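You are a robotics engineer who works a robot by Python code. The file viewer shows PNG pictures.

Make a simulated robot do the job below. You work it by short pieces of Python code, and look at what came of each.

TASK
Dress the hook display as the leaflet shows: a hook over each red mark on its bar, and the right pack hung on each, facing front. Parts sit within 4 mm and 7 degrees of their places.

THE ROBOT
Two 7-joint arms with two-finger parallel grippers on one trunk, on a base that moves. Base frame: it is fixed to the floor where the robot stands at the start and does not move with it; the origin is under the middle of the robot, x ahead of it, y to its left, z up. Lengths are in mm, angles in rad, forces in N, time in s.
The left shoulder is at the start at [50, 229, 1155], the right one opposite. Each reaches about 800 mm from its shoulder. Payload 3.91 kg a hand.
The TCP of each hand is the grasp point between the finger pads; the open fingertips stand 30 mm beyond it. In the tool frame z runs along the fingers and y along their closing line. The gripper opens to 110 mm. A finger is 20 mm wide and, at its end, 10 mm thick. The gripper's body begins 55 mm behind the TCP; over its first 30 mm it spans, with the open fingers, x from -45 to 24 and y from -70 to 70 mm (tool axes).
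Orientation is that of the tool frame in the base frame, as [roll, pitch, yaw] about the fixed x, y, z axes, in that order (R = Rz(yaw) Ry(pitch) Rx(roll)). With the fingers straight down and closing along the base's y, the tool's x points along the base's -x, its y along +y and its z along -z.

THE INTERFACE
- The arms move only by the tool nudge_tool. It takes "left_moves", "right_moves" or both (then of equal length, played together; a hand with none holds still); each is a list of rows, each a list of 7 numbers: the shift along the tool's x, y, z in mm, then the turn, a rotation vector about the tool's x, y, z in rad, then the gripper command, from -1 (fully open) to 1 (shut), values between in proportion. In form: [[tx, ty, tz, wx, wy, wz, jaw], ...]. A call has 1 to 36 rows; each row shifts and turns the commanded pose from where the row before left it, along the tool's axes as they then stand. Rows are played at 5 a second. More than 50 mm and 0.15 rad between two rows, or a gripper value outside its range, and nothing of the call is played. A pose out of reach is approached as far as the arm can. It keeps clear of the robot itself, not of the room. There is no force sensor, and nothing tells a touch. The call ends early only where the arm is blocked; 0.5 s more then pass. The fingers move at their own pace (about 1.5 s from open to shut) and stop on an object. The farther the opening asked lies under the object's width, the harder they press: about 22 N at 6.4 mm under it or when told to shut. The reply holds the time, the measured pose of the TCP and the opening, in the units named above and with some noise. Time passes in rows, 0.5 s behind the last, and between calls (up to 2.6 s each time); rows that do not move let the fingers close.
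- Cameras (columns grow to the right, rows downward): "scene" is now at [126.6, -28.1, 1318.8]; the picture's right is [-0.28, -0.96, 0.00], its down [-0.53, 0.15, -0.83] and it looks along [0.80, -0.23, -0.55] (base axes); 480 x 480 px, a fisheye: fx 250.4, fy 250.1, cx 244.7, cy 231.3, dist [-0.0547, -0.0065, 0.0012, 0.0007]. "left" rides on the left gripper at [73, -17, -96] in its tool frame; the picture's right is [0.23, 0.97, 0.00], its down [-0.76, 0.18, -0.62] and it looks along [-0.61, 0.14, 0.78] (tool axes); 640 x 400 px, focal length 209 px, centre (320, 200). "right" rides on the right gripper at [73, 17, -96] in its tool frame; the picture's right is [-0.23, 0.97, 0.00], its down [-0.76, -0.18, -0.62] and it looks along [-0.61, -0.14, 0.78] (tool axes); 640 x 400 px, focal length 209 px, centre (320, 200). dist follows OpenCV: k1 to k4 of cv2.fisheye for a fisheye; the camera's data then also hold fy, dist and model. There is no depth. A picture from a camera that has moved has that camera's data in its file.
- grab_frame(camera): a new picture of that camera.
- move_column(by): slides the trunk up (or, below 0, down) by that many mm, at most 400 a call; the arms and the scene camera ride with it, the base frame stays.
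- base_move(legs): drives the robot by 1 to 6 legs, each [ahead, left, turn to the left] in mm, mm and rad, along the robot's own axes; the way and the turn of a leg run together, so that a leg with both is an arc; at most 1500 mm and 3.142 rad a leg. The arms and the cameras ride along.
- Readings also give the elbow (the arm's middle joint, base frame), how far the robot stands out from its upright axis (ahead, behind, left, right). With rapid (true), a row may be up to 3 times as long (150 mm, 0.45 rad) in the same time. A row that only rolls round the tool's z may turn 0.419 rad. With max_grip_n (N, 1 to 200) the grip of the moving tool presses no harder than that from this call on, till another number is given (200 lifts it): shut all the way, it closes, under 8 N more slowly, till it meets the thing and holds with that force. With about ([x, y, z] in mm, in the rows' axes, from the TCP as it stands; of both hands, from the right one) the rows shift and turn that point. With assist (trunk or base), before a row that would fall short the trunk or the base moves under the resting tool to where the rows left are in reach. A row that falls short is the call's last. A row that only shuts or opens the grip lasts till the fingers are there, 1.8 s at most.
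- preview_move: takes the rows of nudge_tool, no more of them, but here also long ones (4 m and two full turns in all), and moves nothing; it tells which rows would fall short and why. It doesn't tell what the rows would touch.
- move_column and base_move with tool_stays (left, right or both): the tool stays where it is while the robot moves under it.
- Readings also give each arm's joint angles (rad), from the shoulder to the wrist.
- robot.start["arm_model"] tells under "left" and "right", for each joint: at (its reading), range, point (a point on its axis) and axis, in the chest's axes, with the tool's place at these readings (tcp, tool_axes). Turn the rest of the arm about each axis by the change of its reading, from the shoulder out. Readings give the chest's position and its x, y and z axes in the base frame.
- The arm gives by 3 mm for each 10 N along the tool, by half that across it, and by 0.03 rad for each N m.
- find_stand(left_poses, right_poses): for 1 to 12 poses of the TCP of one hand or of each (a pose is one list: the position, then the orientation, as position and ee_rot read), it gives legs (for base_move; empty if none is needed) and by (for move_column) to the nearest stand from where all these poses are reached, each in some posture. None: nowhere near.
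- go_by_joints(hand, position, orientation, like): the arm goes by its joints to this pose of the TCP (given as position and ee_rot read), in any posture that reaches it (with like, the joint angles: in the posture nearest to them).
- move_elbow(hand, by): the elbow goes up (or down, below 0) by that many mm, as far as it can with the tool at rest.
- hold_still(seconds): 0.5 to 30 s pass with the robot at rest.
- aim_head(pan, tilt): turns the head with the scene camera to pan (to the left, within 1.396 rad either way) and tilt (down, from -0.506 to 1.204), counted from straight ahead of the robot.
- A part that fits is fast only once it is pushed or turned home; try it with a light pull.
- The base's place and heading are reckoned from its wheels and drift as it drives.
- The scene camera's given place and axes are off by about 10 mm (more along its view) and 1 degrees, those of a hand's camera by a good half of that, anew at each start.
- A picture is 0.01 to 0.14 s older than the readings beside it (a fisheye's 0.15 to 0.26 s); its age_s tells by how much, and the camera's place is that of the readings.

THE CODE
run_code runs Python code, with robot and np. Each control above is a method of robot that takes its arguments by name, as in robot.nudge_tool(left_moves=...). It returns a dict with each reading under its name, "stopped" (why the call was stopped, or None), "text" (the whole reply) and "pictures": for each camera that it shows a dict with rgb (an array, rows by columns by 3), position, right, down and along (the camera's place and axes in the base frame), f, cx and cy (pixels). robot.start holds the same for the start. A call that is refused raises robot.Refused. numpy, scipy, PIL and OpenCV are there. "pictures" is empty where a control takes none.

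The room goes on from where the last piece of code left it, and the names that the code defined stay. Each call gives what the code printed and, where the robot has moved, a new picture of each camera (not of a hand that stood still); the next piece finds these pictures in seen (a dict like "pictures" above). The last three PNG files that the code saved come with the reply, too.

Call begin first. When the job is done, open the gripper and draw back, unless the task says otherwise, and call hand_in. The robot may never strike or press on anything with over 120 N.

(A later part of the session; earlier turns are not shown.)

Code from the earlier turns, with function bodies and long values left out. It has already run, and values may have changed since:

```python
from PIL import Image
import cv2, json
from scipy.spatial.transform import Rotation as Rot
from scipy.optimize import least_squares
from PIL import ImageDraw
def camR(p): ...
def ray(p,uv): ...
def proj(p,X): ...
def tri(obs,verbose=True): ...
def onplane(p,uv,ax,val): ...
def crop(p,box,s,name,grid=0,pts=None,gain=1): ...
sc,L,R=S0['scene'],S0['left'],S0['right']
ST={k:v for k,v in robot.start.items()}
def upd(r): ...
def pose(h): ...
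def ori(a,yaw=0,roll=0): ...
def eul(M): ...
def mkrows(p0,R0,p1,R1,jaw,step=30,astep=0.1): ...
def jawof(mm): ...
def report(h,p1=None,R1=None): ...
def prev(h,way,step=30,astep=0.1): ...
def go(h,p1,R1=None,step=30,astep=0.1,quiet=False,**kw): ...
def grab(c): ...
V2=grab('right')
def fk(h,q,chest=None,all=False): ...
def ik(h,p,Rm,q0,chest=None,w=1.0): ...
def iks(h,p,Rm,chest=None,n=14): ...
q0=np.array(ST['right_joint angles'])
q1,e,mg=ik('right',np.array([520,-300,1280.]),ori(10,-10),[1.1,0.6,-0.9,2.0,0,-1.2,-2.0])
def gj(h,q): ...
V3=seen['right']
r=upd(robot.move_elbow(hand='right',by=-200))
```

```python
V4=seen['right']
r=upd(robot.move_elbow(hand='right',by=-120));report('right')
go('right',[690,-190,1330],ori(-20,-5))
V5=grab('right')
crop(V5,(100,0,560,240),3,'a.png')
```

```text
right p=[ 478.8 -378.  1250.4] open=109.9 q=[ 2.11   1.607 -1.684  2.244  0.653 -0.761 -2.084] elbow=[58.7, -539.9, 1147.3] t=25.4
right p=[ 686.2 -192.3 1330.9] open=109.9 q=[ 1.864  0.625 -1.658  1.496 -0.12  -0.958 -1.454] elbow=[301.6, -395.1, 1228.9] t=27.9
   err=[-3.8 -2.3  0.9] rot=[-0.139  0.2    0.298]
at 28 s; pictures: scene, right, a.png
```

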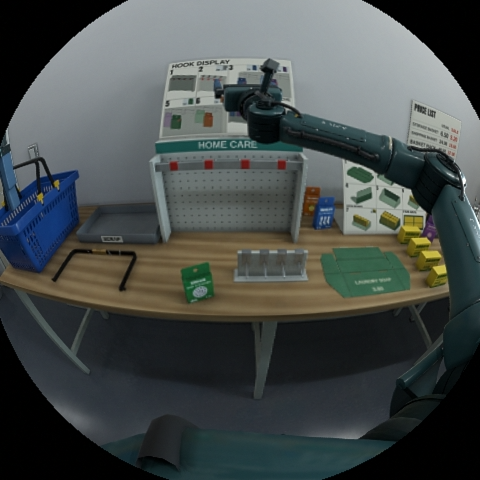

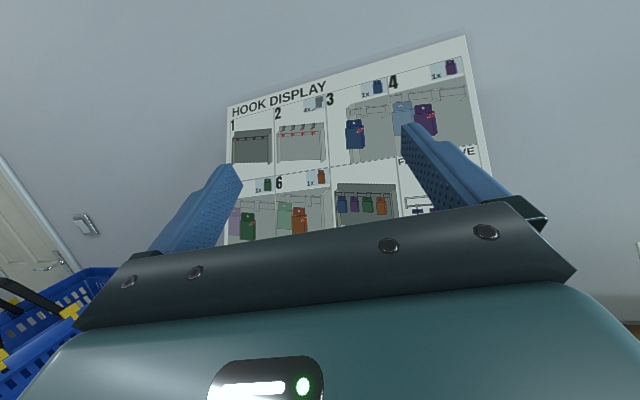

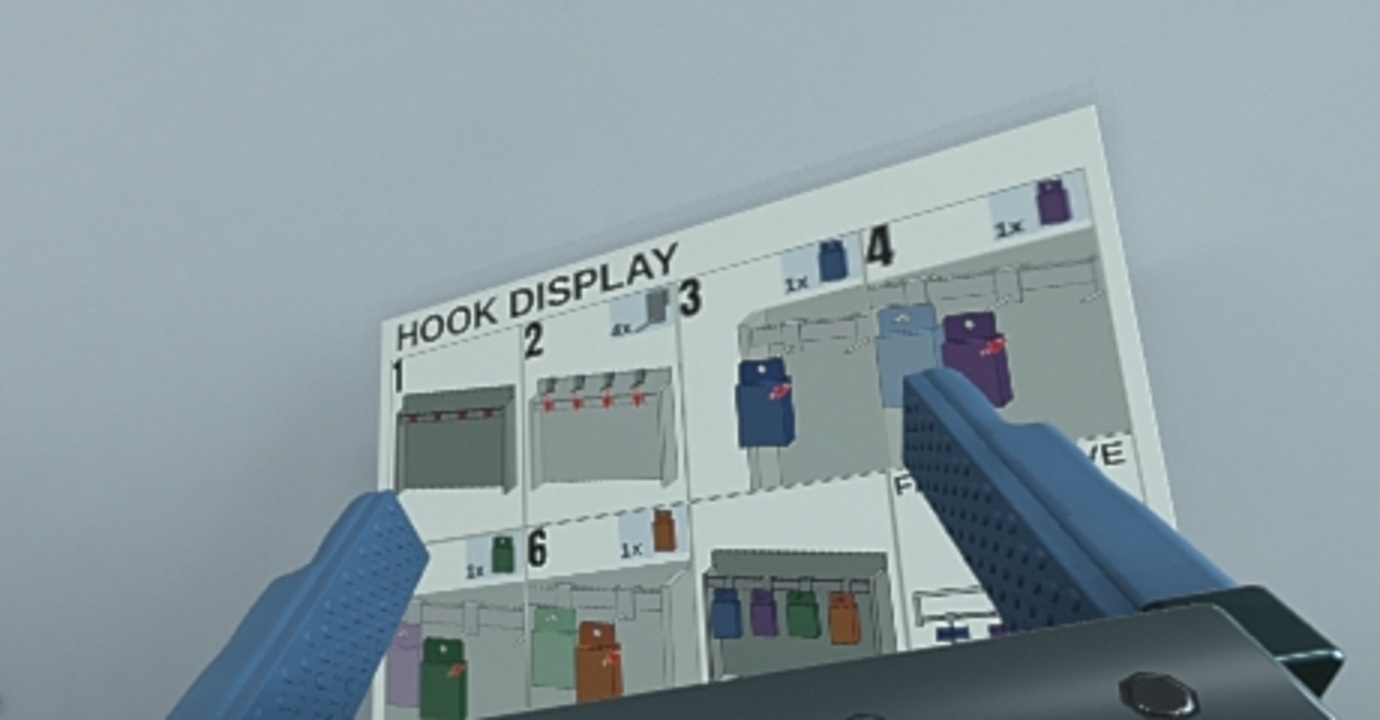

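```python
print('TL');tri([(V2,(241.5,50)),(V5,(227,107)),(V4,(151,9))])
print('BR');tri([(V3,(469,102)),(V4,(332,124))])
print('BL');tri([(V2,(249,176)),(V3,(279,80)),(V4,(178,143))])
go('right',[740,-270,1250],ori(-12,-10))
V6=grab('right')
crop(V6,(180,0,480,220),4.5,'a.png')
```

```text
TL
tri [1039.956  -27.716 1455.615] res [-0.505  1.198  0.286 -2.024  0.21   0.759]
BR
tri [ 785.119 -389.555 1188.193] res [-0.191  0.252  0.185 -0.436]
BL
tri [ 915.24    23.731 1189.798] res [-0.582  0.491  1.359  0.002 -0.645 -0.271]
right p=[ 743.4 -269.6 1250.4] open=109.9 q=[ 1.761  0.635 -1.714  1.271 -0.133 -0.817 -1.381] elbow=[307.8, -396.5, 1199.9] t=29.4
   err=[3.4 0.4 0.4] rot=[ 0.156 -0.627 -0.033]
at 29 s; pictures: scene, right, a.png
```

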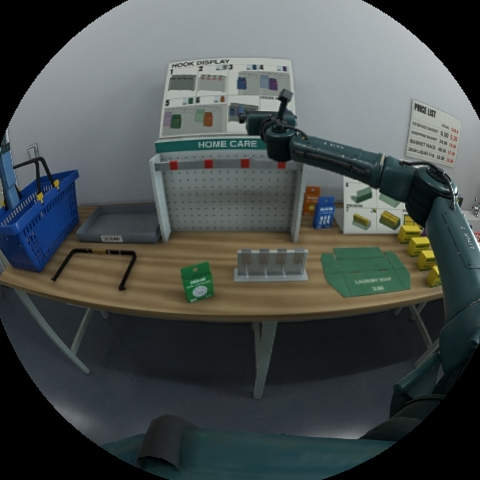

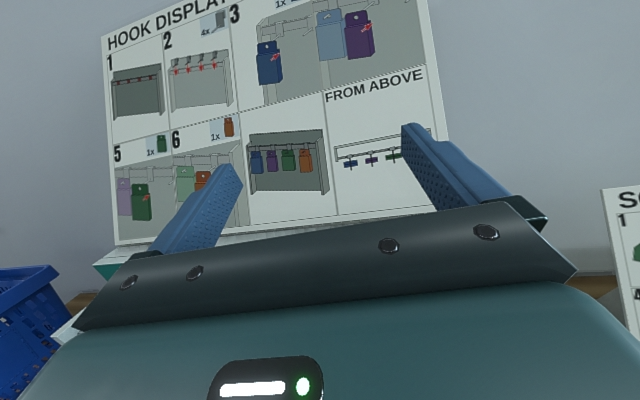

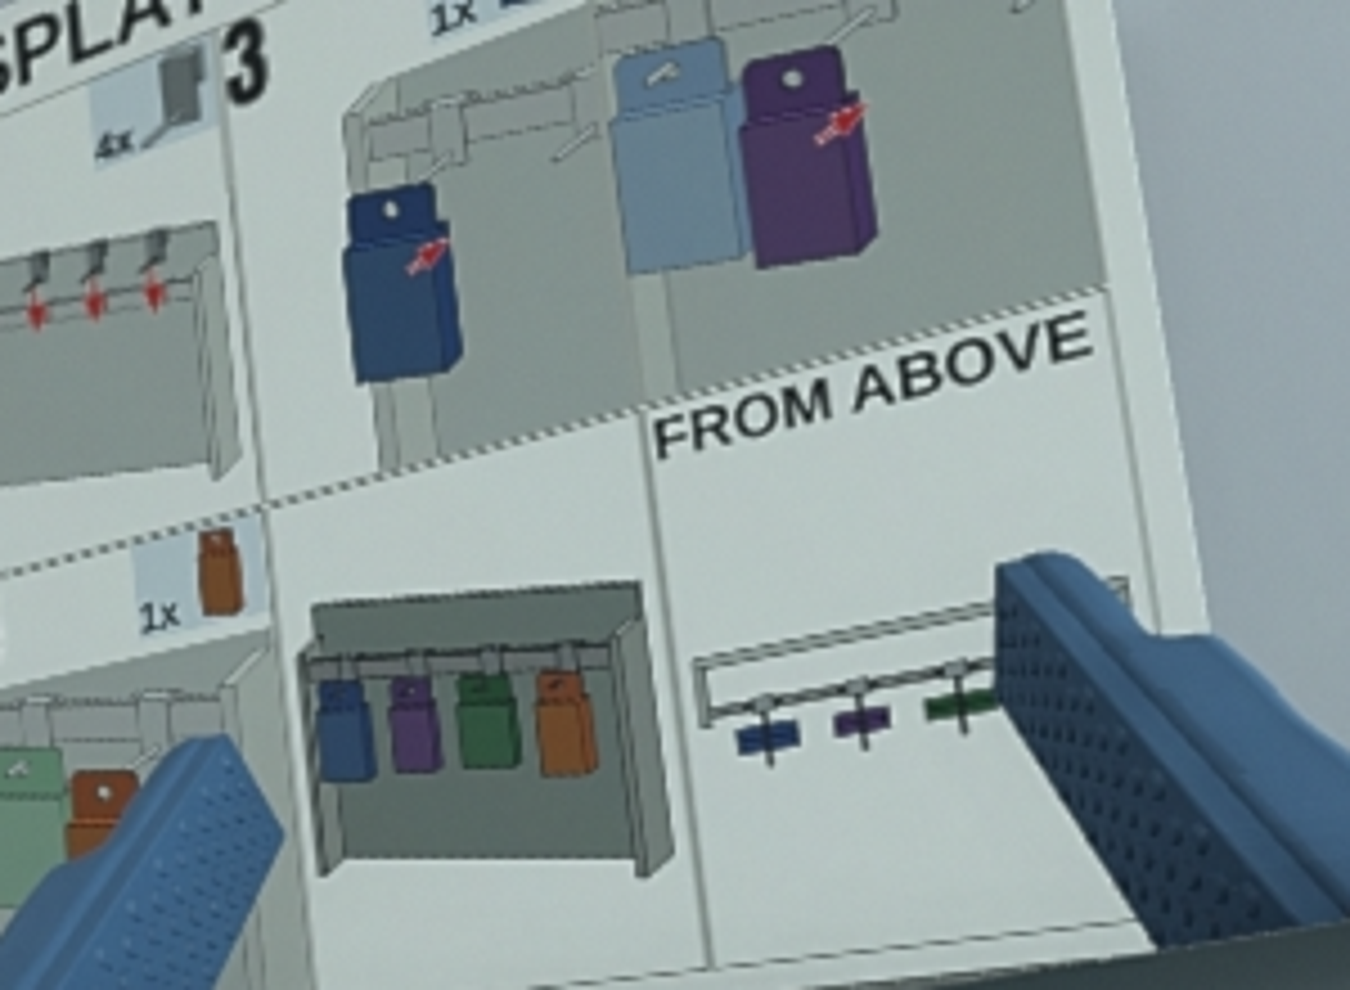

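```python
go('right',[755,-318,1240],ori(-2,-17))
LF=[grab('right') for i in range(4)]
av=np.mean([p['rgb'].astype(float) for p in LF],0).astype(np.uint8)
crop(av,(240,30,420,150),7,'a.png',10)
```

```text
right p=[ 755.1 -316.5 1239.5] open=109.9 q=[ 1.815  0.634 -1.742  1.178  0.197 -0.826 -1.613] elbow=[304.6, -397.7, 1212.1] t=30.3
   err=[ 0.1  1.5 -0.5] rot=[0.145 0.204 0.237]
at 30 s; pictures: scene, right, a.png
```

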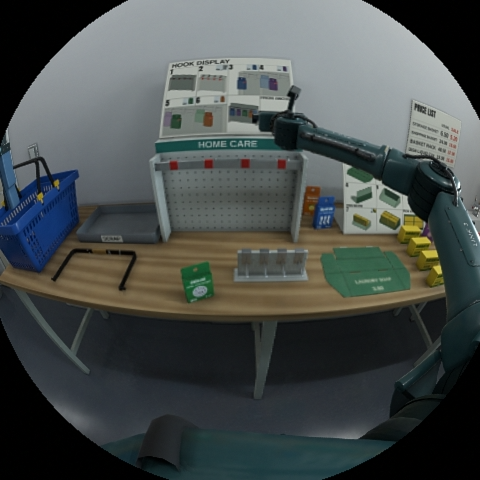

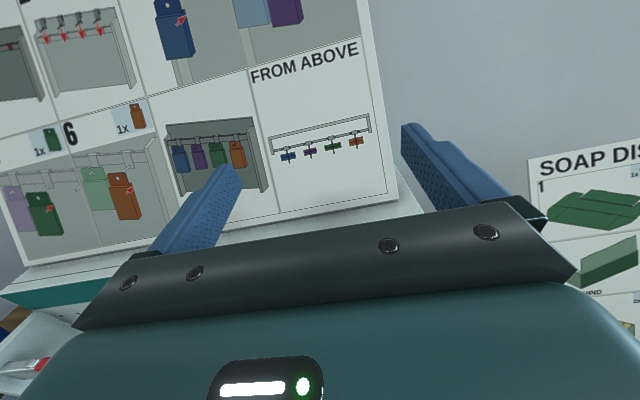

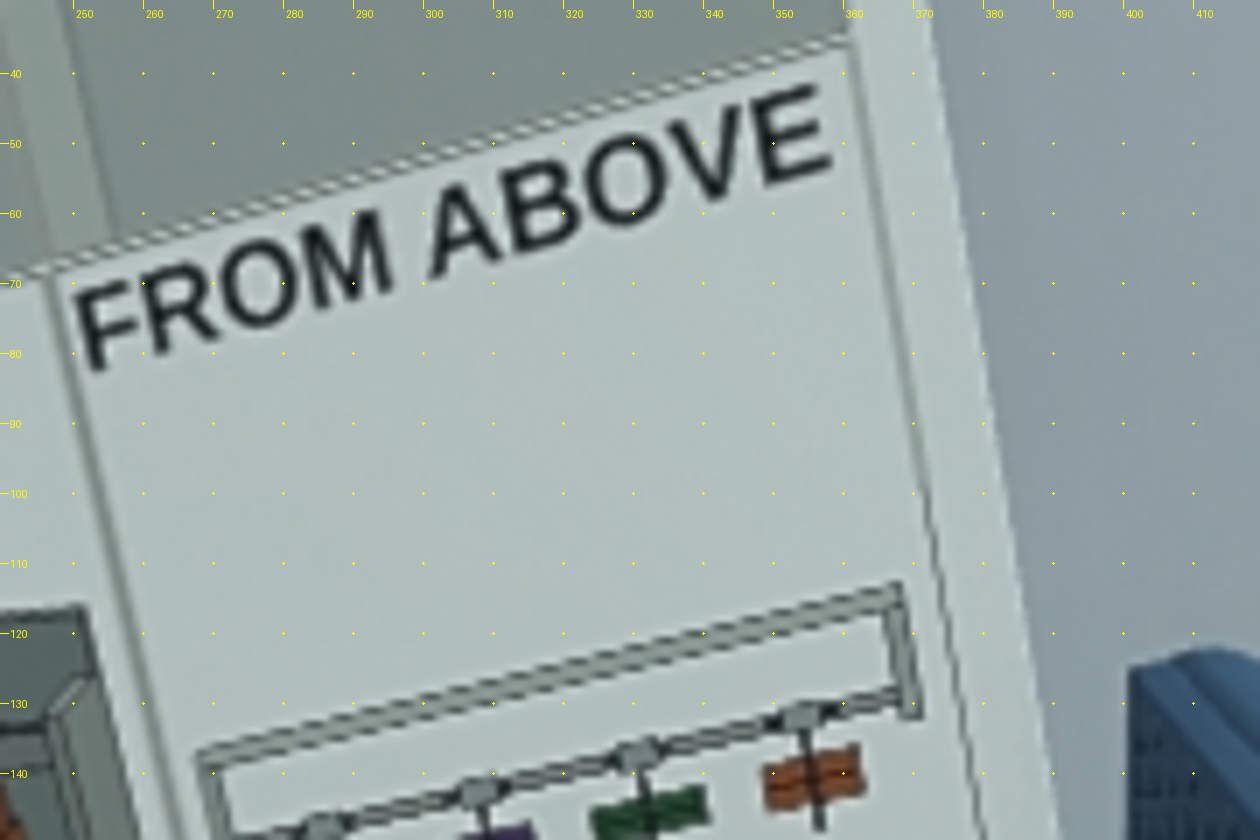

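```python
crop(av,(260,105,380,175),11,'a.png',10)
# rectify using panel corners
src=np.float32([[246.5,68.5],[361,35.5],[389.5,194],[279,213]])
crop(av,(235,25,405,225),6,'b.png',10,pts=src)
```

```text
at 30 s; pictures: a.png, b.png
```

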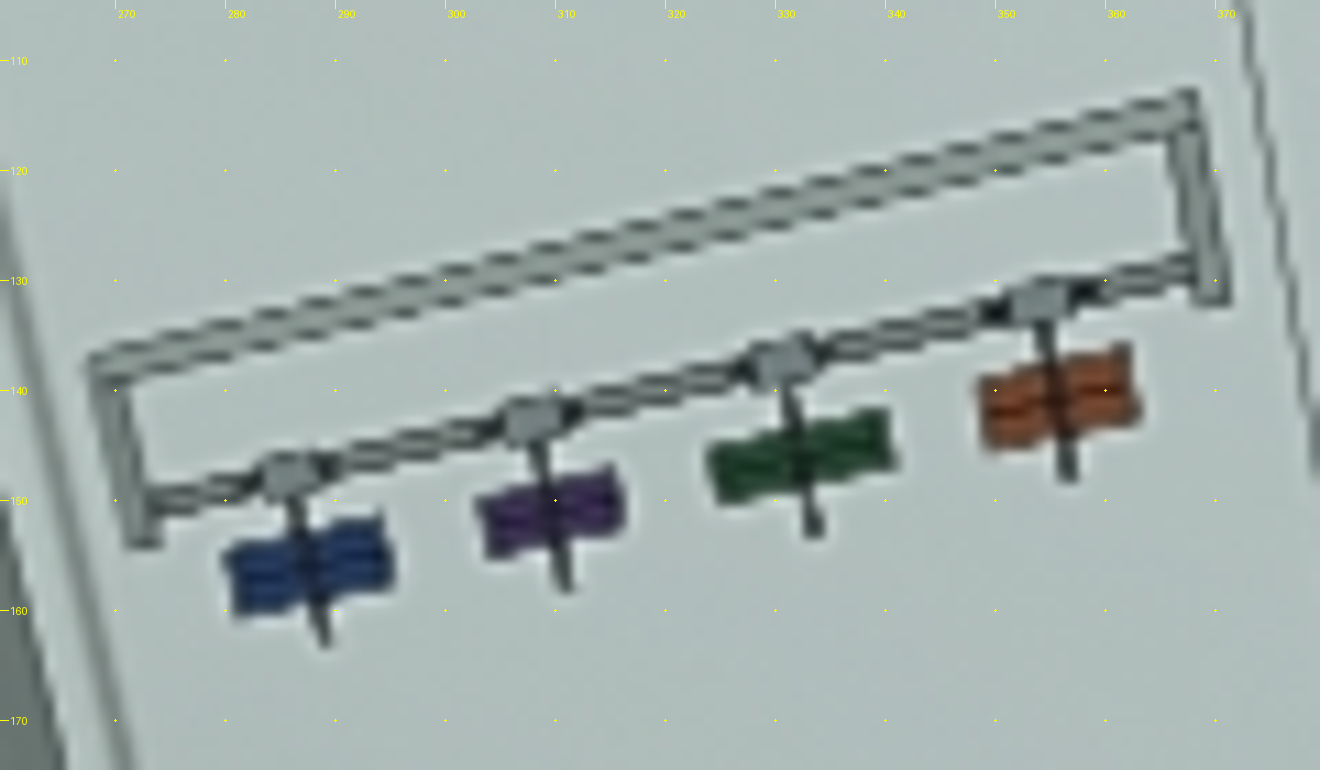

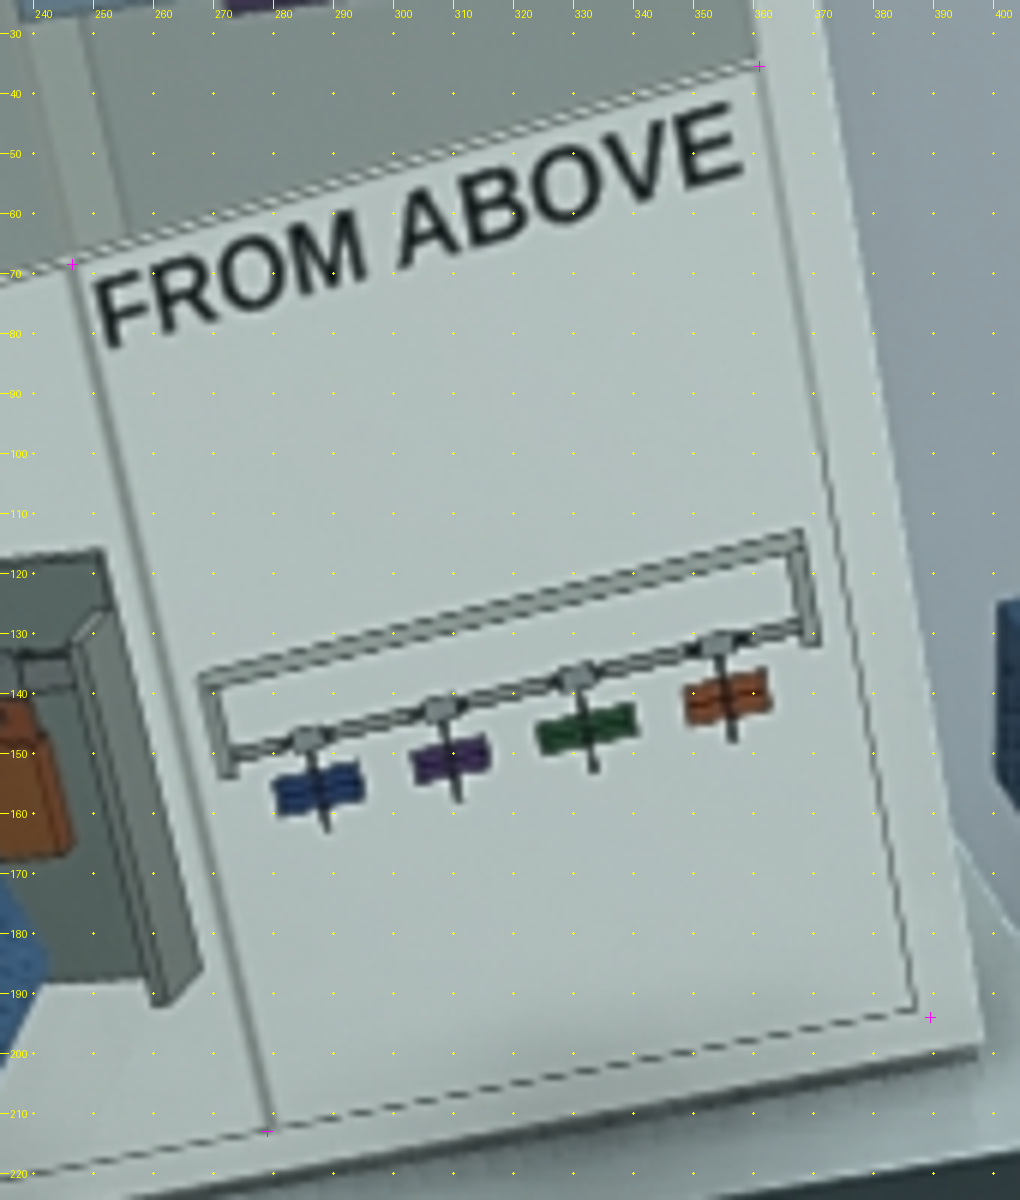

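```python
go('right',[560,-280,1250],ori(10,-17))
go('right',[470,-260,1200],ori(35,-17))
phi=np.radians(-17)
def uv(X): return np.array([X[0]*np.cos(phi)+X[1]*np.sin(phi),-X[0]*np.sin(phi)+X[1]*np.cos(phi),X[2]])
for n,q in dict(edgeL=(60,303),edgeM=(245,316),edgeR=(400,303),basket=(40,271),basket2=(79,225),green=(200,301),blue=(323,229),orange=(309,217),purple=(428,241),yel=(438,286),yel4=(408,243),soapL=(344,234),footL=(166,242),footR=(296,242),rackL=(234,281),rackR=(308,280)).items():
    print(n,uv(onplane(sc,q,2,850)))
print('leg foot',uv(onplane(sc,(258,398),2,0)))
r=upd(robot.aim_head(pan=-0.28,tilt=1.2))
```

```text
right p=[ 562.5 -279.8 1250.3] open=109.9 q=[ 2.054  0.974 -1.705  2.026  0.564 -1.379 -1.731] elbow=[220.2, -470.8, 1242.4] t=32.2
   err=[2.5 0.2 0.3] rot=[-0.116  0.05   0.075]
right p=[ 466.9 -259.3 1199.5] open=109.9 q=[ 2.129  1.026 -1.618  2.211  1.101 -1.625 -1.74 ] elbow=[204.4, -484.7, 1249.9] t=33.6
   err=[-3.1  0.7 -0.5] rot=[-0.195 -0.124 -0.118]
edgeL [448.221 551.272 850.   ]
edgeM [479.517  14.858 850.   ]
edgeR [ 485.394 -408.457  850.   ]
basket [563.06  752.992 850.   ]
basket2 [870.022 737.792 850.   ]
green [521.693 125.925 850.   ]
blue [ 851.103 -257.485  850.   ]
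orange [ 933.909 -221.984  850.   ]
purple [ 772.576 -723.279  850.   ]
yel [ 525.167 -603.7    850.   ]
yel4 [ 761.865 -596.817  850.   ]
soapL [ 820.225 -330.494  850.   ]
footL [764.423 279.148 850.   ]
footR [ 772.371 -145.245  850.   ]
rackL [595.572  45.512 850.   ]
rackR [ 597.871 -153.24   850.   ]
leg foot [533.643 -53.227   0.   ]
at 35 s; pictures: scene, right
```

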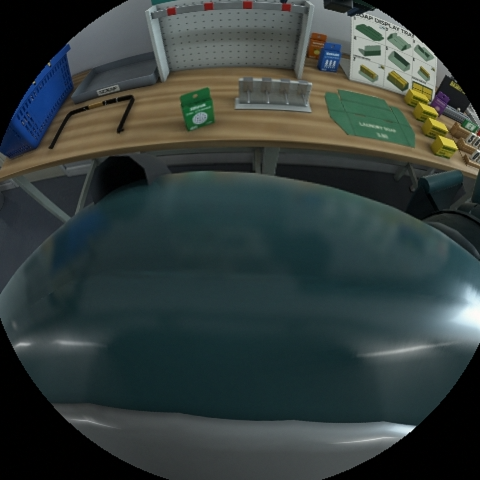

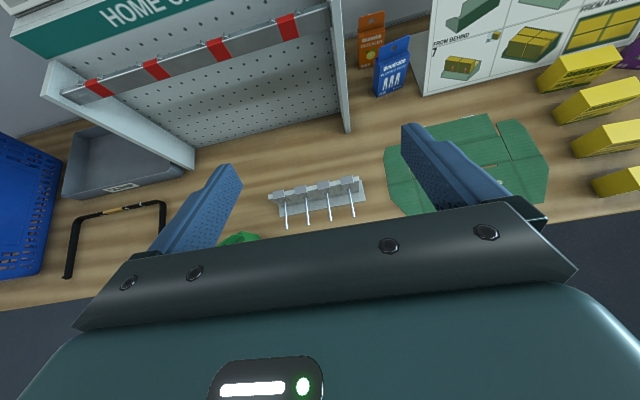

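```python
r=upd(robot.aim_head(pan=-0.1,tilt=0.6))
r=upd(robot.base_move(legs=[[0,0,-0.297],[130,110,0]]));print(r['text'])
```

```text
time_s: 39.3
left_position: [604.5, 203.4, 1267.9]
left_ee_rot: [3.141, 0.0, 2.845]
left_opening: 110.1
left_joint angles: [2.538, 0.843, -1.89, 1.625, -0.909, 1.957, -2.332]
left_elbow: [465.6, 442.4, 1336.1]
right_position: [535.0, -318.8, 1199.2]
right_ee_rot: [3.139, -0.961, -0.592]
right_opening: 109.9
right_joint angles: [2.129, 1.025, -1.616, 2.21, 1.101, -1.625, -1.74]
right_elbow: [213.8, -455.5, 1247.2]
trunk travel left (down, up): [-375.0, 128.0]
robot x, y, heading: [162.1, 66.9, -0.298]
stands out: [516.0, 295.0, 518.0, 542.0]
chest position: [163.4, 65.9, 1154.3]
chest axes: [[0.9563, -0.2923, -0.0002], [0.2923, 0.9563, -0.0002], [0.0002, 0.0001, 1.0]]
head pan, tilt: [-0.101, 0.599]
at 39 s; pictures: scene, right, left
```

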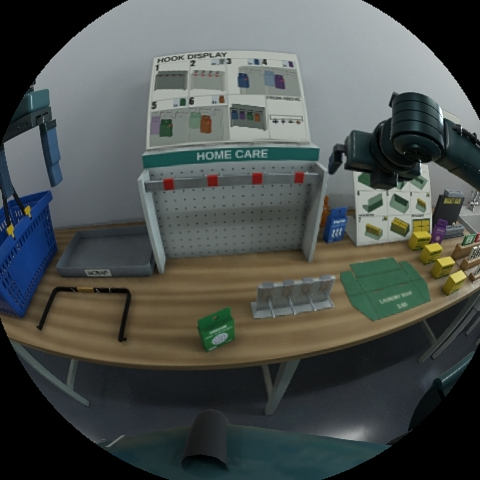

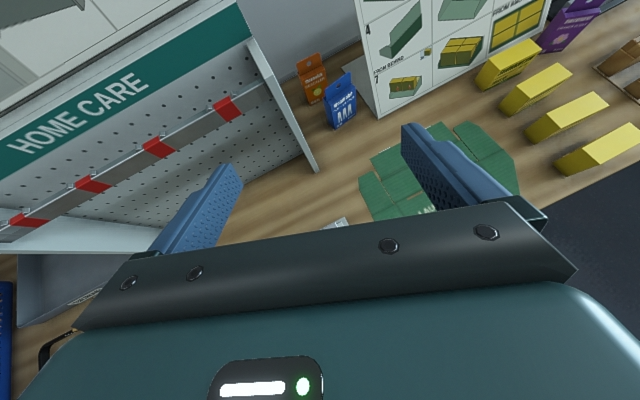

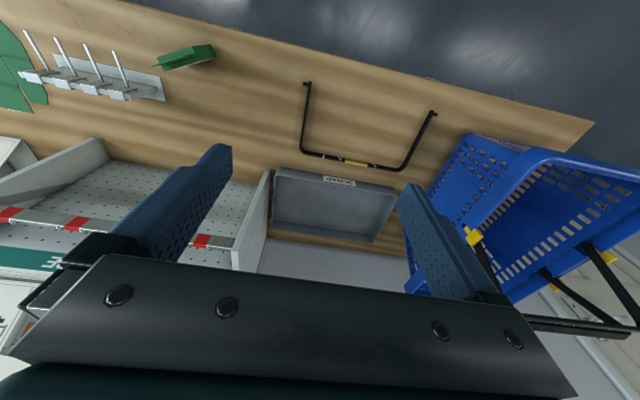

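```python
RD=Rot.from_euler('z',17,degrees=True).as_matrix()   # base -> D
def pose(h): return RD@np.array(ST[h+'_position'],float),RD@Rot.from_euler('xyz',ST[h+'_ee_rot']).as_matrix()
def chestD(): return RD@np.array(ST['chest position']),RD@np.array(ST['chest axes']).T
_fk=fk
def fkD(h,q,chest=None,all=False): return _fk(h,q,chest if chest is not None else chestD(),all)
fk=fkD
def gj(h,q):
    P,T=fk(h,q)
    try:
        r=upd(robot.go_by_joints(hand=h,position=(RD.T@P).tolist(),orientation=eul(RD.T@T),like=list(map(float,q))));report(h,P,T);return True
    except robot.Refused as e: print('refused',e);return False
CAL={}
def fixcam(p,c):
    p=dict(p)
    for k in('position','right','down','along'): p[k]=RD@np.array(p[k],float)
    p['name']=c;p['p0']=p['position'].copy();p['R0']=Rot.from_matrix(camR(p).T).as_matrix()
    return applycal(p)
def applycal(p):
    c=p['name']
    if c in CAL:
        x=CAL[c];Rc=p['R0']@Rot.from_rotvec(x[3:6]).as_matrix()
        p['position']=p['p0']+p['R0']@x[:3];p['right'],p['down'],p['along']=Rc.T
        if len(x)>6: p['f']=208.6*(1+x[6])
    return p
def grab(c,n=1):
    ps=[]
    for i in range(n):
        r=upd(robot.grab_frame(camera=c));p=fixcam(r['pictures'][c],c)
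        if c!='scene': p['tool']=pose(c)
        ps.append(p)
    p=ps[-1]
    if n>1:
        p['rgb']=np.mean([q['rgb'].astype(float) for q in ps],0).round().astype(np.uint8)
        p['p0']=np.mean([q['p0'] for q in ps],0);p['R0']=Rot.from_matrix([q['R0'] for q in ps]).mean().as_matrix()
        p['position']=p['p0'].copy();p['right'],p['down'],p['along']=p['R0'].T
        if c!='scene': p['tool']=(np.mean([q['tool'][0] for q in ps],0),Rot.from_matrix([q['tool'][1] for q in ps]).mean().as_matrix())
        applycal(p)
    return p
def wait(s=0.5): return upd(robot.hold_still(seconds=s))
def report(h,p1=None,R1=None):
    p,Rm=pose(h)
    s=f"{h} p={p.round(1)} open={ST[h+'_opening']} q={np.round(ST[h+'_joint angles'],2)} elbow={(RD@ST[h+'_elbow']).round()} t={ST['time_s']}"
    if p1 is not None: s+=f" err={(p-np.array(p1)).round(1)} rot={np.degrees(Rot.from_matrix(Rm@R1.T).as_rotvec()).round(2)}"
    print(s)
report('right');print(chestD())
CV=[]
for p,o in [([640,-120,1150],(15,0,0)),([660,0,1120],(5,10,0)),([650,100,1100],(10,0,20)),([640,30,1060],(20,15,-25))]:
    go('right',p,ori(*o));wait();CV.append(grab('right',3))
for i,n in zip((0,1,2),'abc'): Image.fromarray(CV[i]['rgb']).save(n+'.png')
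```

```text
right p=[ 604.8 -148.5 1199.2] open=109.9 q=[ 2.13  1.02 -1.62  2.21  1.1  -1.62 -1.74] elbow=[ 338. -373. 1247.] t=39.3
(array([ 136.993,  110.794, 1154.3  ]), array([[ 1., -0.,  0.],
       [ 0.,  1.,  0.],
       [-0., -0.,  1.]]))
right p=[ 642.  -119.7 1149.8] open=109.9 q=[ 1.88  1.14 -1.74  2.35  0.44 -1.21 -1.66] elbow=[ 331. -390. 1196.] t=40.7 err=[ 2.   0.3 -0.2] rot=[-0.02 -0.23  0.01]
right p=[ 657.8   -0.2 1119.8] open=109.9 q=[ 1.69  0.8  -1.78  2.26  0.04 -1.26 -1.45] elbow=[ 417. -327. 1181.] t=42.7 err=[-2.2 -0.2 -0.2] rot=[-0.1  -0.05  0.15]
right p=[ 648.1  102.1 1101.3] open=109.9 q=[ 1.56  0.33 -1.63  2.05  0.14 -1.71 -1.14] elbow=[ 487. -200. 1148.] t=44.6 err=[-1.9  2.1  1.3] rot=[ 0.39 -0.13  0.07]
right p=[ 641.3   28.4 1057.4] open=109.9 q=[ 1.81  0.7  -1.94  2.25  0.28 -1.18 -1.84] elbow=[ 429. -305. 1206.] t=47.4 err=[ 1.3 -1.6 -2.6] rot=[0.06 0.18 0.19]
at 48 s; pictures: scene, right, a.png, b.png, c.png
```

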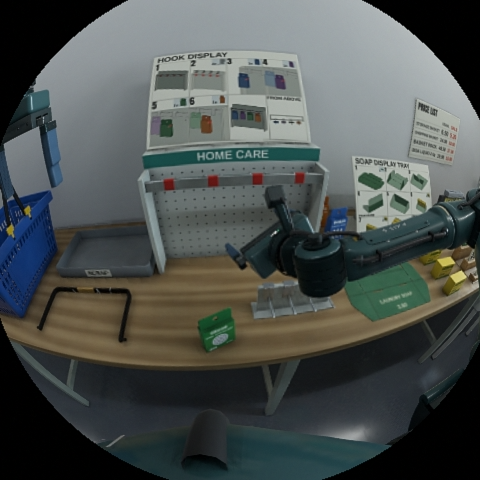

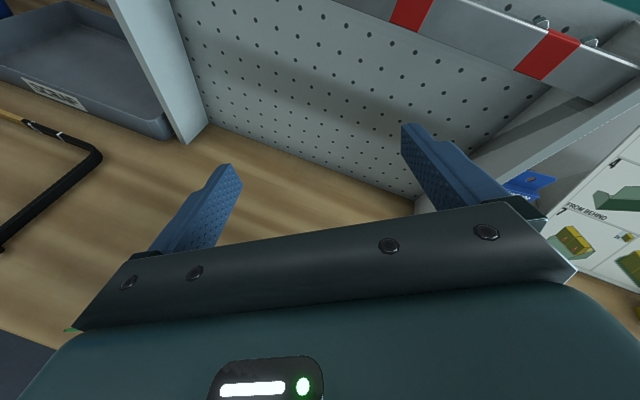

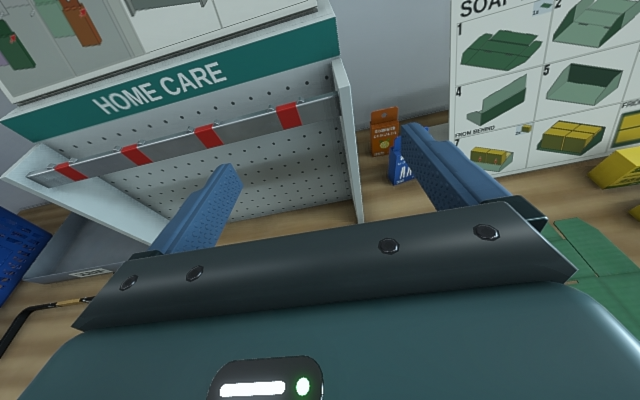

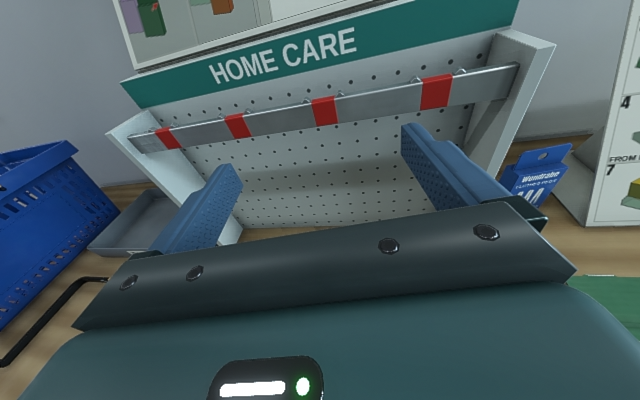

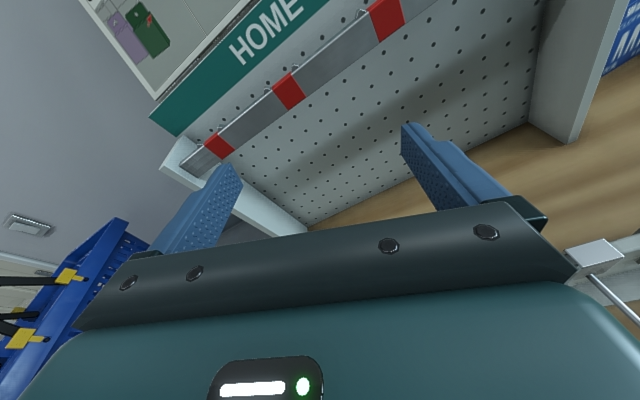

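```python
crop(CV[3],(480,0,640,100),7,'a.png',10)
for p,o in [([700,-60,1110],(0,10,0)),([700,120,1090],(0,0,0)),([680,200,1110],(10,0,0)),([620,60,1140],(0,0,-10))]:
    go('right',p,ori(*o));wait();CV.append(grab('right',3))
crop(CV[4],(200,20,520,200),4,'b.png',20)
crop(CV[5],(200,0,520,180),4,'c.png',20)
```

```text
right p=[ 699.8  -61.  1111.1] open=109.9 q=[ 1.62  0.96 -1.78  2.14 -0.17 -1.02 -1.39] elbow=[ 383. -360. 1163.] t=49.7 err=[-0.2 -1.   1.1] rot=[-0.37  0.13 -0.14]
right p=[ 701.   121.1 1089.8] open=109.9 q=[ 1.53  0.25 -1.74  1.81 -0.09 -1.58 -1.41] elbow=[ 490. -174. 1140.] t=52.0 err=[ 1.   1.1 -0.2] rot=[-0.27 -0.07  0.06]
right p=[ 679.   200.8 1112.9] open=109.9 q=[ 1.55  0.   -1.59  1.66  0.16 -1.65 -1.54] elbow=[ 498.  -97. 1151.] t=53.5 err=[-1.   0.8  2.9] rot=[ 0.09 -0.1  -0.22]
right p=[ 620.2   59.3 1139.3] open=109.9 q=[ 1.69  0.46 -1.72  2.25  0.06 -1.78 -1.6 ] elbow=[ 476. -234. 1181.] t=55.6 err=[ 0.2 -0.7 -0.7] rot=[0.16 0.25 0.1 ]
at 56 s; pictures: scene, right, a.png, b.png, c.png
```

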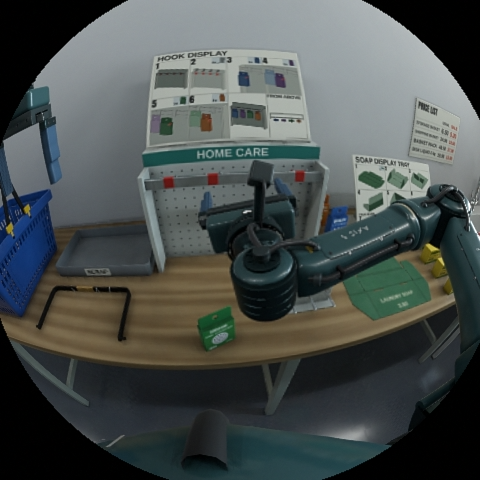

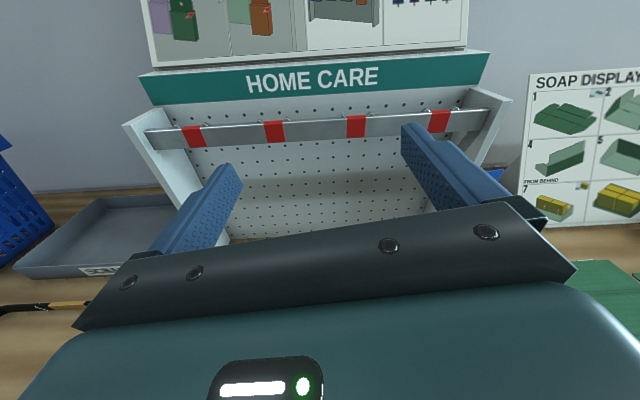

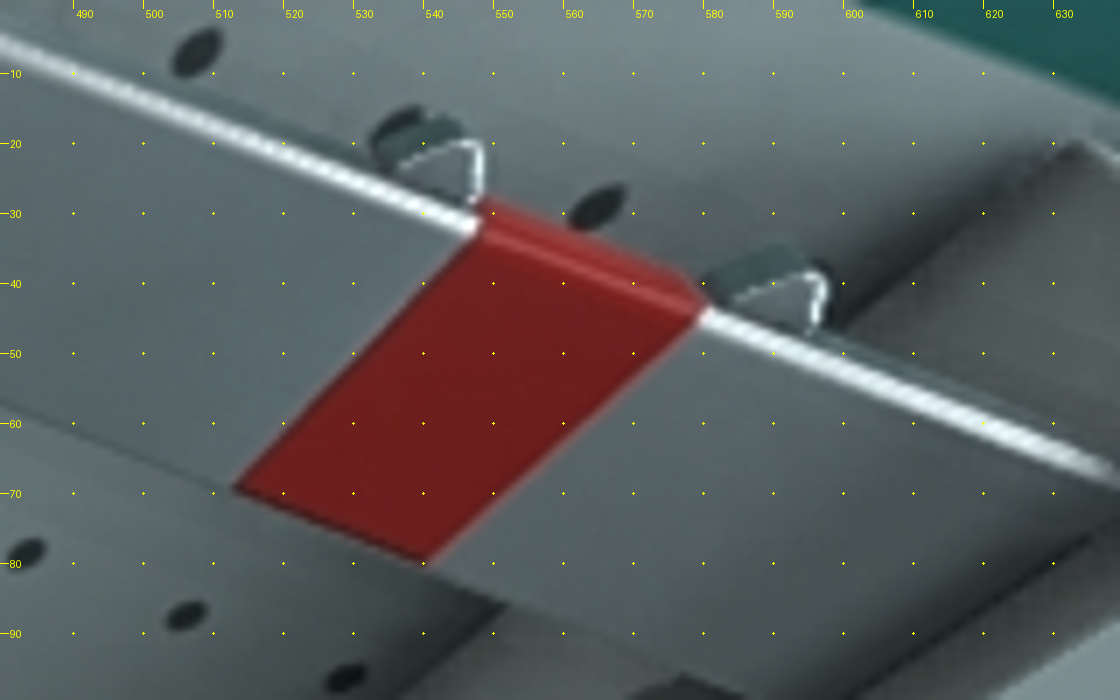

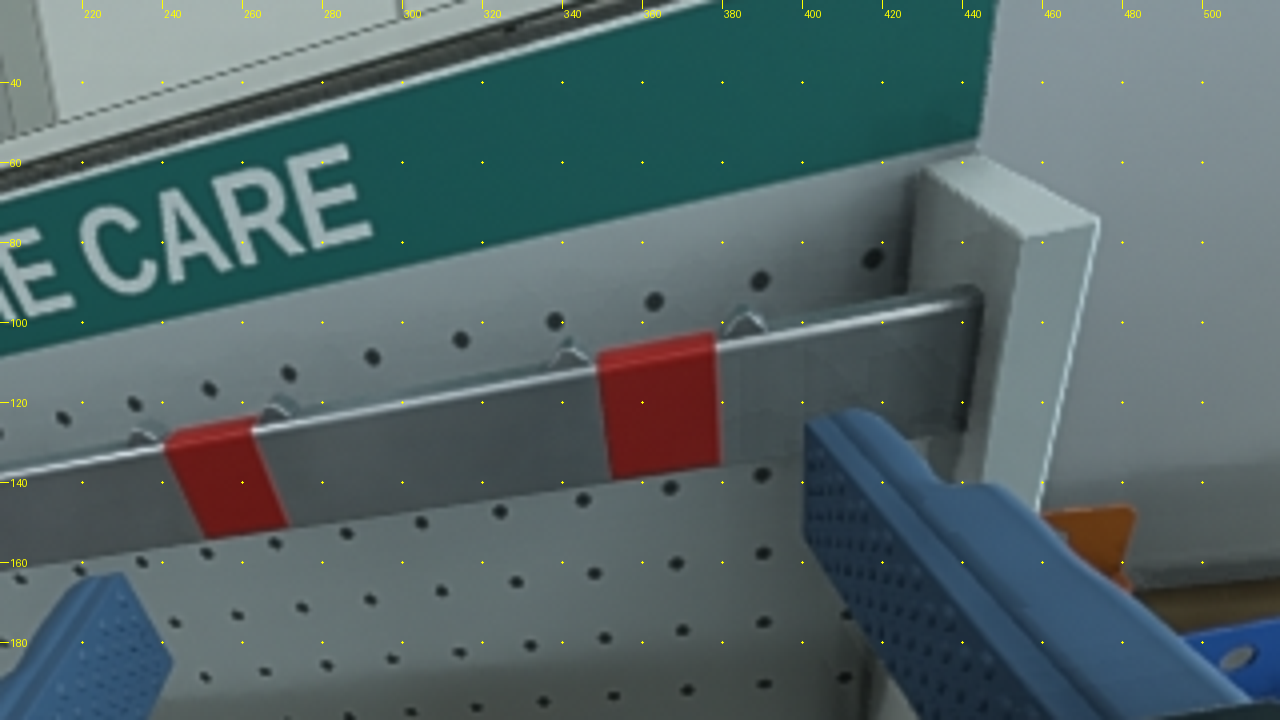

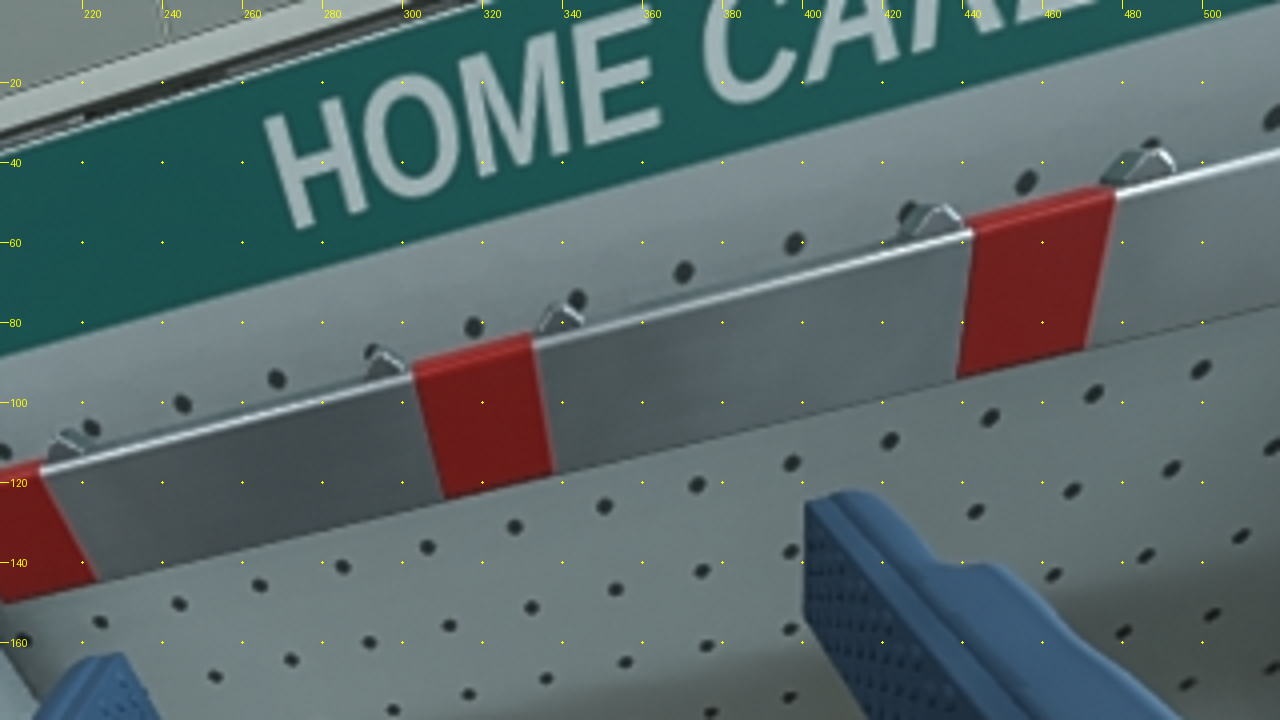

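```python
from scipy import ndimage as ndi
def holes(p):
    a=p['rgb'].astype(float);g=a.mean(2)
    bg=cv2.medianBlur(g.astype(np.uint8),15).astype(float)
    d=(bg-g)/np.maximum(bg,20)
    sat=(a.max(2)-a.min(2))/np.maximum(a.max(2),1)
    satb=cv2.medianBlur((sat*255).astype(np.uint8),15)/255
    lab,n=ndi.label(d>0.25);out=[]
    for i,s in enumerate(ndi.find_objects(lab)):
        m=lab[s]==i+1;ar=m.sum()
        if ar<3 or ar>70 or max(m.shape)>11:continue
        y0,y1,x0,x1=s[0].start-2,s[0].stop+2,s[1].start-2,s[1].stop+2
        if y0<0 or x0<0 or y1>g.shape[0] or x1>g.shape[1]:continue
        sub=g[y0:y1,x0:x1];ring=np.concatenate([sub[0],sub[-1],sub[:,0],sub[:,-1]])
        if ring.std()/ring.mean()>0.08 or satb[y0,x0]>0.2:continue
        w=np.clip(np.median(ring)-sub-4,0,None);yy,xx=np.mgrid[y0:y1,x0:x1]
        if w.sum()>0: out.append(((w*xx).sum()/w.sum(),(w*yy).sum()/w.sum()))
    return np.array(out)
HO=[holes(p) for p in CV];print([len(h) for h in HO])
print(tri([(CV[3],(512.5,69.3)),(CV[4],(352.5,139))]),tri([(CV[3],(540.5,80.3)),(CV[4],(379.5,135.5))]))
print(tri([(CV[5],(439,94)),(CV[4],(251,154))]),tri([(CV[5],(470.5,87)),(CV[4],(271.5,151))]))
def scatter(sets,name,box,s=2.5):
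    im=Image.new('RGB',(int((box[1]-box[0])*s),int((box[3]-box[2])*s)),'white');d=ImageDraw.Draw(im)
    cols=['red','green','blue','orange','purple','black','cyan','magenta','brown','gray']
    for k,P in enumerate(sets):
        for y,z in P:
            X=(box[1]-y)*s;Y=(box[3]-z)*s;d.ellipse([X-2,Y-2,X+2,Y+2],fill=cols[k%10])
    im.save(name)
best=[]
for ub in range(820,880,4):
    Ps=[np.array([onplane(p,q,0,ub)[1:] for q in h]) for p,h in zip(CV,HO)]
    from scipy.spatial import cKDTree
    sc_=0
    for i in range(len(Ps)):
        for j in range(i):
            dd,_=cKDTree(Ps[i]).query(Ps[j]);sc_+=np.exp(-dd**2/30).sum()
    best.append((sc_,ub))
print(sorted(best)[::-1][:5])
ub=max(best)[1]
scatter([np.array([onplane(p,q,0,ub)[1:] for q in h]) for p,h in zip(CV,HO)],'a.png',(-170,320,830,1170))
```

```text
[76, 94, 115, 107, 79, 81, 101, 121]
tri [ 791.532  -74.298 1101.638] res [ 0.019 -0.715  0.412  0.894]
tri [ 792.14   -98.309 1101.285] res [ 0.015 -0.529  0.287  0.633]
[ 791.532  -74.298 1101.638] [ 792.14   -98.309 1101.285]
tri [ 778.018   24.677 1107.498] res [-0.153 -0.446  0.165  0.599]
tri [ 778.579    2.395 1107.176] res [-0.188 -0.551  0.198  0.733]
[ 778.018   24.677 1107.498] [ 778.579    2.395 1107.176]
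[(np.float64(809.5174701737801), 840), (np.float64(798.6501091766861), 836), (np.float64(705.2538869324887), 844), (np.float64(683.1743039796626), 832), (np.float64(590.0578908929431), 848)]
at 56 s; pictures: a.png
```

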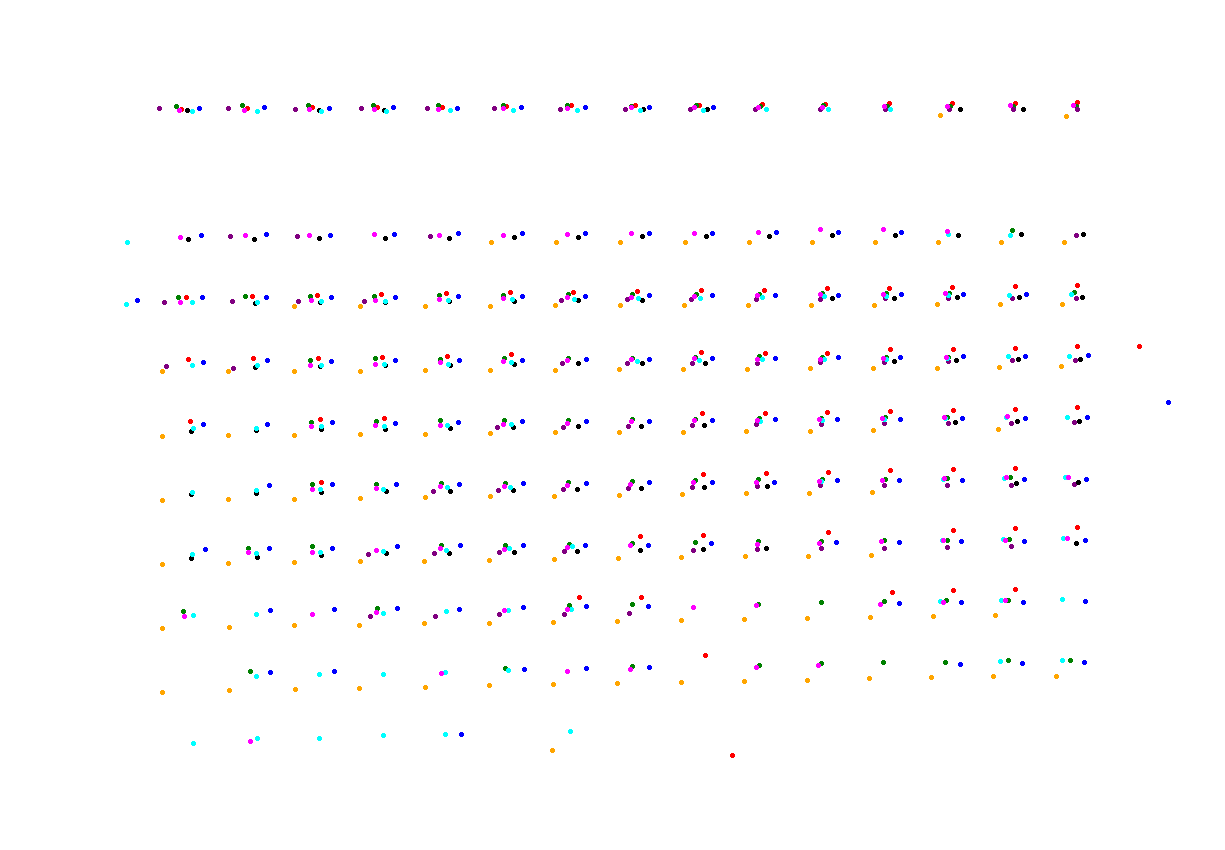

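```python
def gridpt(b,ij):
    ij=np.asarray(ij,float);yaw=b[3]
    ey=np.array([-np.sin(yaw),np.cos(yaw),0]);
    return b[:3]+np.outer((7-ij[:,0])*b[4],ey)+np.outer(-ij[:,1]*b[5],[0,0,1])
b0=np.array([840,68,1127,0,25.6,25.2])
def assign(p,h,b,tol=9):
    IJ=np.array([(i,j) for i in range(15) for j in range(11) if j!=1]);G=gridpt(b,IJ)
    n=np.array([np.cos(b[3]),np.sin(b[3]),0]);out=[]
    for q in h:
        o,d=ray(p,q);X=o+d*((b[:3]-o)@n)/(d@n);dd=np.linalg.norm(G-X,axis=1);k=dd.argmin()
        if dd[k]<tol: out.append((*IJ[k],*q))
    return np.array(out)
def camwith(p,x,dv=None):
    q=dict(p);R0=p['R0'];p0=p['p0']
    if dv is not None: R0=Rot.from_rotvec(dv[3:]).as_matrix()@R0;p0=p0+dv[:3]
    Rc=R0@Rot.from_rotvec(x[3:6]).as_matrix();q['position']=p0+R0@x[:3];q['right'],q['down'],q['along']=Rc.T
    q['f']=208.6*(1+(x[6] if len(x)>6 else 0));return q
def calib(views,HO,b0,x0=None,fixb=False,verbose=True):
    x=np.zeros(7) if x0 is None else x0.copy();b=b0.copy();dv=np.zeros((len(views),6))
    for it,tol in enumerate((9,5,3)):
        A=[assign(camwith(p,x,d),h,b,tol) for p,h,d in zip(views,HO,dv)]
        def f(z):
            x,b,dv=z[:7],z[7:13],z[13:].reshape(-1,6)
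            r=[((proj(camwith(p,x,d),gridpt(b,a[:,:2]))-a[:,2:])/0.3).ravel() for p,a,d in zip(views,A,dv) if len(a)]
            r+=[(dv[:,:3]/0.3).ravel(),(dv[:,3:]/0.001).ravel(),x[:3]/8,x[3:6]/0.015,[x[6]/0.01]]
            if fixb:r.append((b-b0)/np.array([.05,.05,.05,.0001,.001,.001]))
            return np.concatenate(r)
        r=least_squares(f,np.concatenate([x,b,dv.ravel()]),loss='soft_l1',x_scale='jac')
        x,b,dv=r.x[:7],r.x[7:13],r.x[13:].reshape(-1,6)
    n=sum(len(a) for a in A)*2
    sd=np.sqrt(np.diag(np.linalg.inv(r.jac.T@r.jac)))
    if verbose:
        print('n',n//2,'rms px',0.3*np.sqrt(np.mean(r.fun[:n]**2)));print('x',x[:3],np.degrees(x[3:6]),x[6],'sd',sd[:3],np.degrees(sd[3:6]),sd[6]);print('b',b,np.degrees(b[3]),'sd',sd[7:13]);print(np.c_[dv[:,:3],np.degrees(dv[:,3:])])
    return x,b,dv
xR,BD,dv=calib(CV,HO,b0)
```

```text
n 750 rms px 0.10178681597028384
x [4.409 5.423 4.626] [-1.105  0.289  0.08 ] -0.0012856320966661903 sd [0.929 0.692 1.175] [0.048 0.069 0.073] 0.0010980538362298285
b [ 833.682   62.082 1114.937    0.019   25.127   25.067] 1.0841124340309634 sd [1.162 0.812 0.784 0.002 0.042 0.043]
[[-0.728 -0.086  0.051  0.014  0.035 -0.015]
 [-0.246 -0.225 -0.347 -0.038  0.042  0.026]
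 [-0.363 -0.04   0.383  0.023  0.002 -0.01 ]
 [ 0.753  0.074 -0.103  0.034 -0.03  -0.016]
 [ 0.783  0.089  0.05  -0.068 -0.005  0.008]
 [-0.032  1.09   0.182  0.02   0.003  0.049]
 [ 0.011 -0.331 -0.066 -0.068 -0.023 -0.035]
 [ 0.191  0.081 -0.109  0.028 -0.022  0.011]]
at 56 s; pictures: none, as the robot has not moved
```

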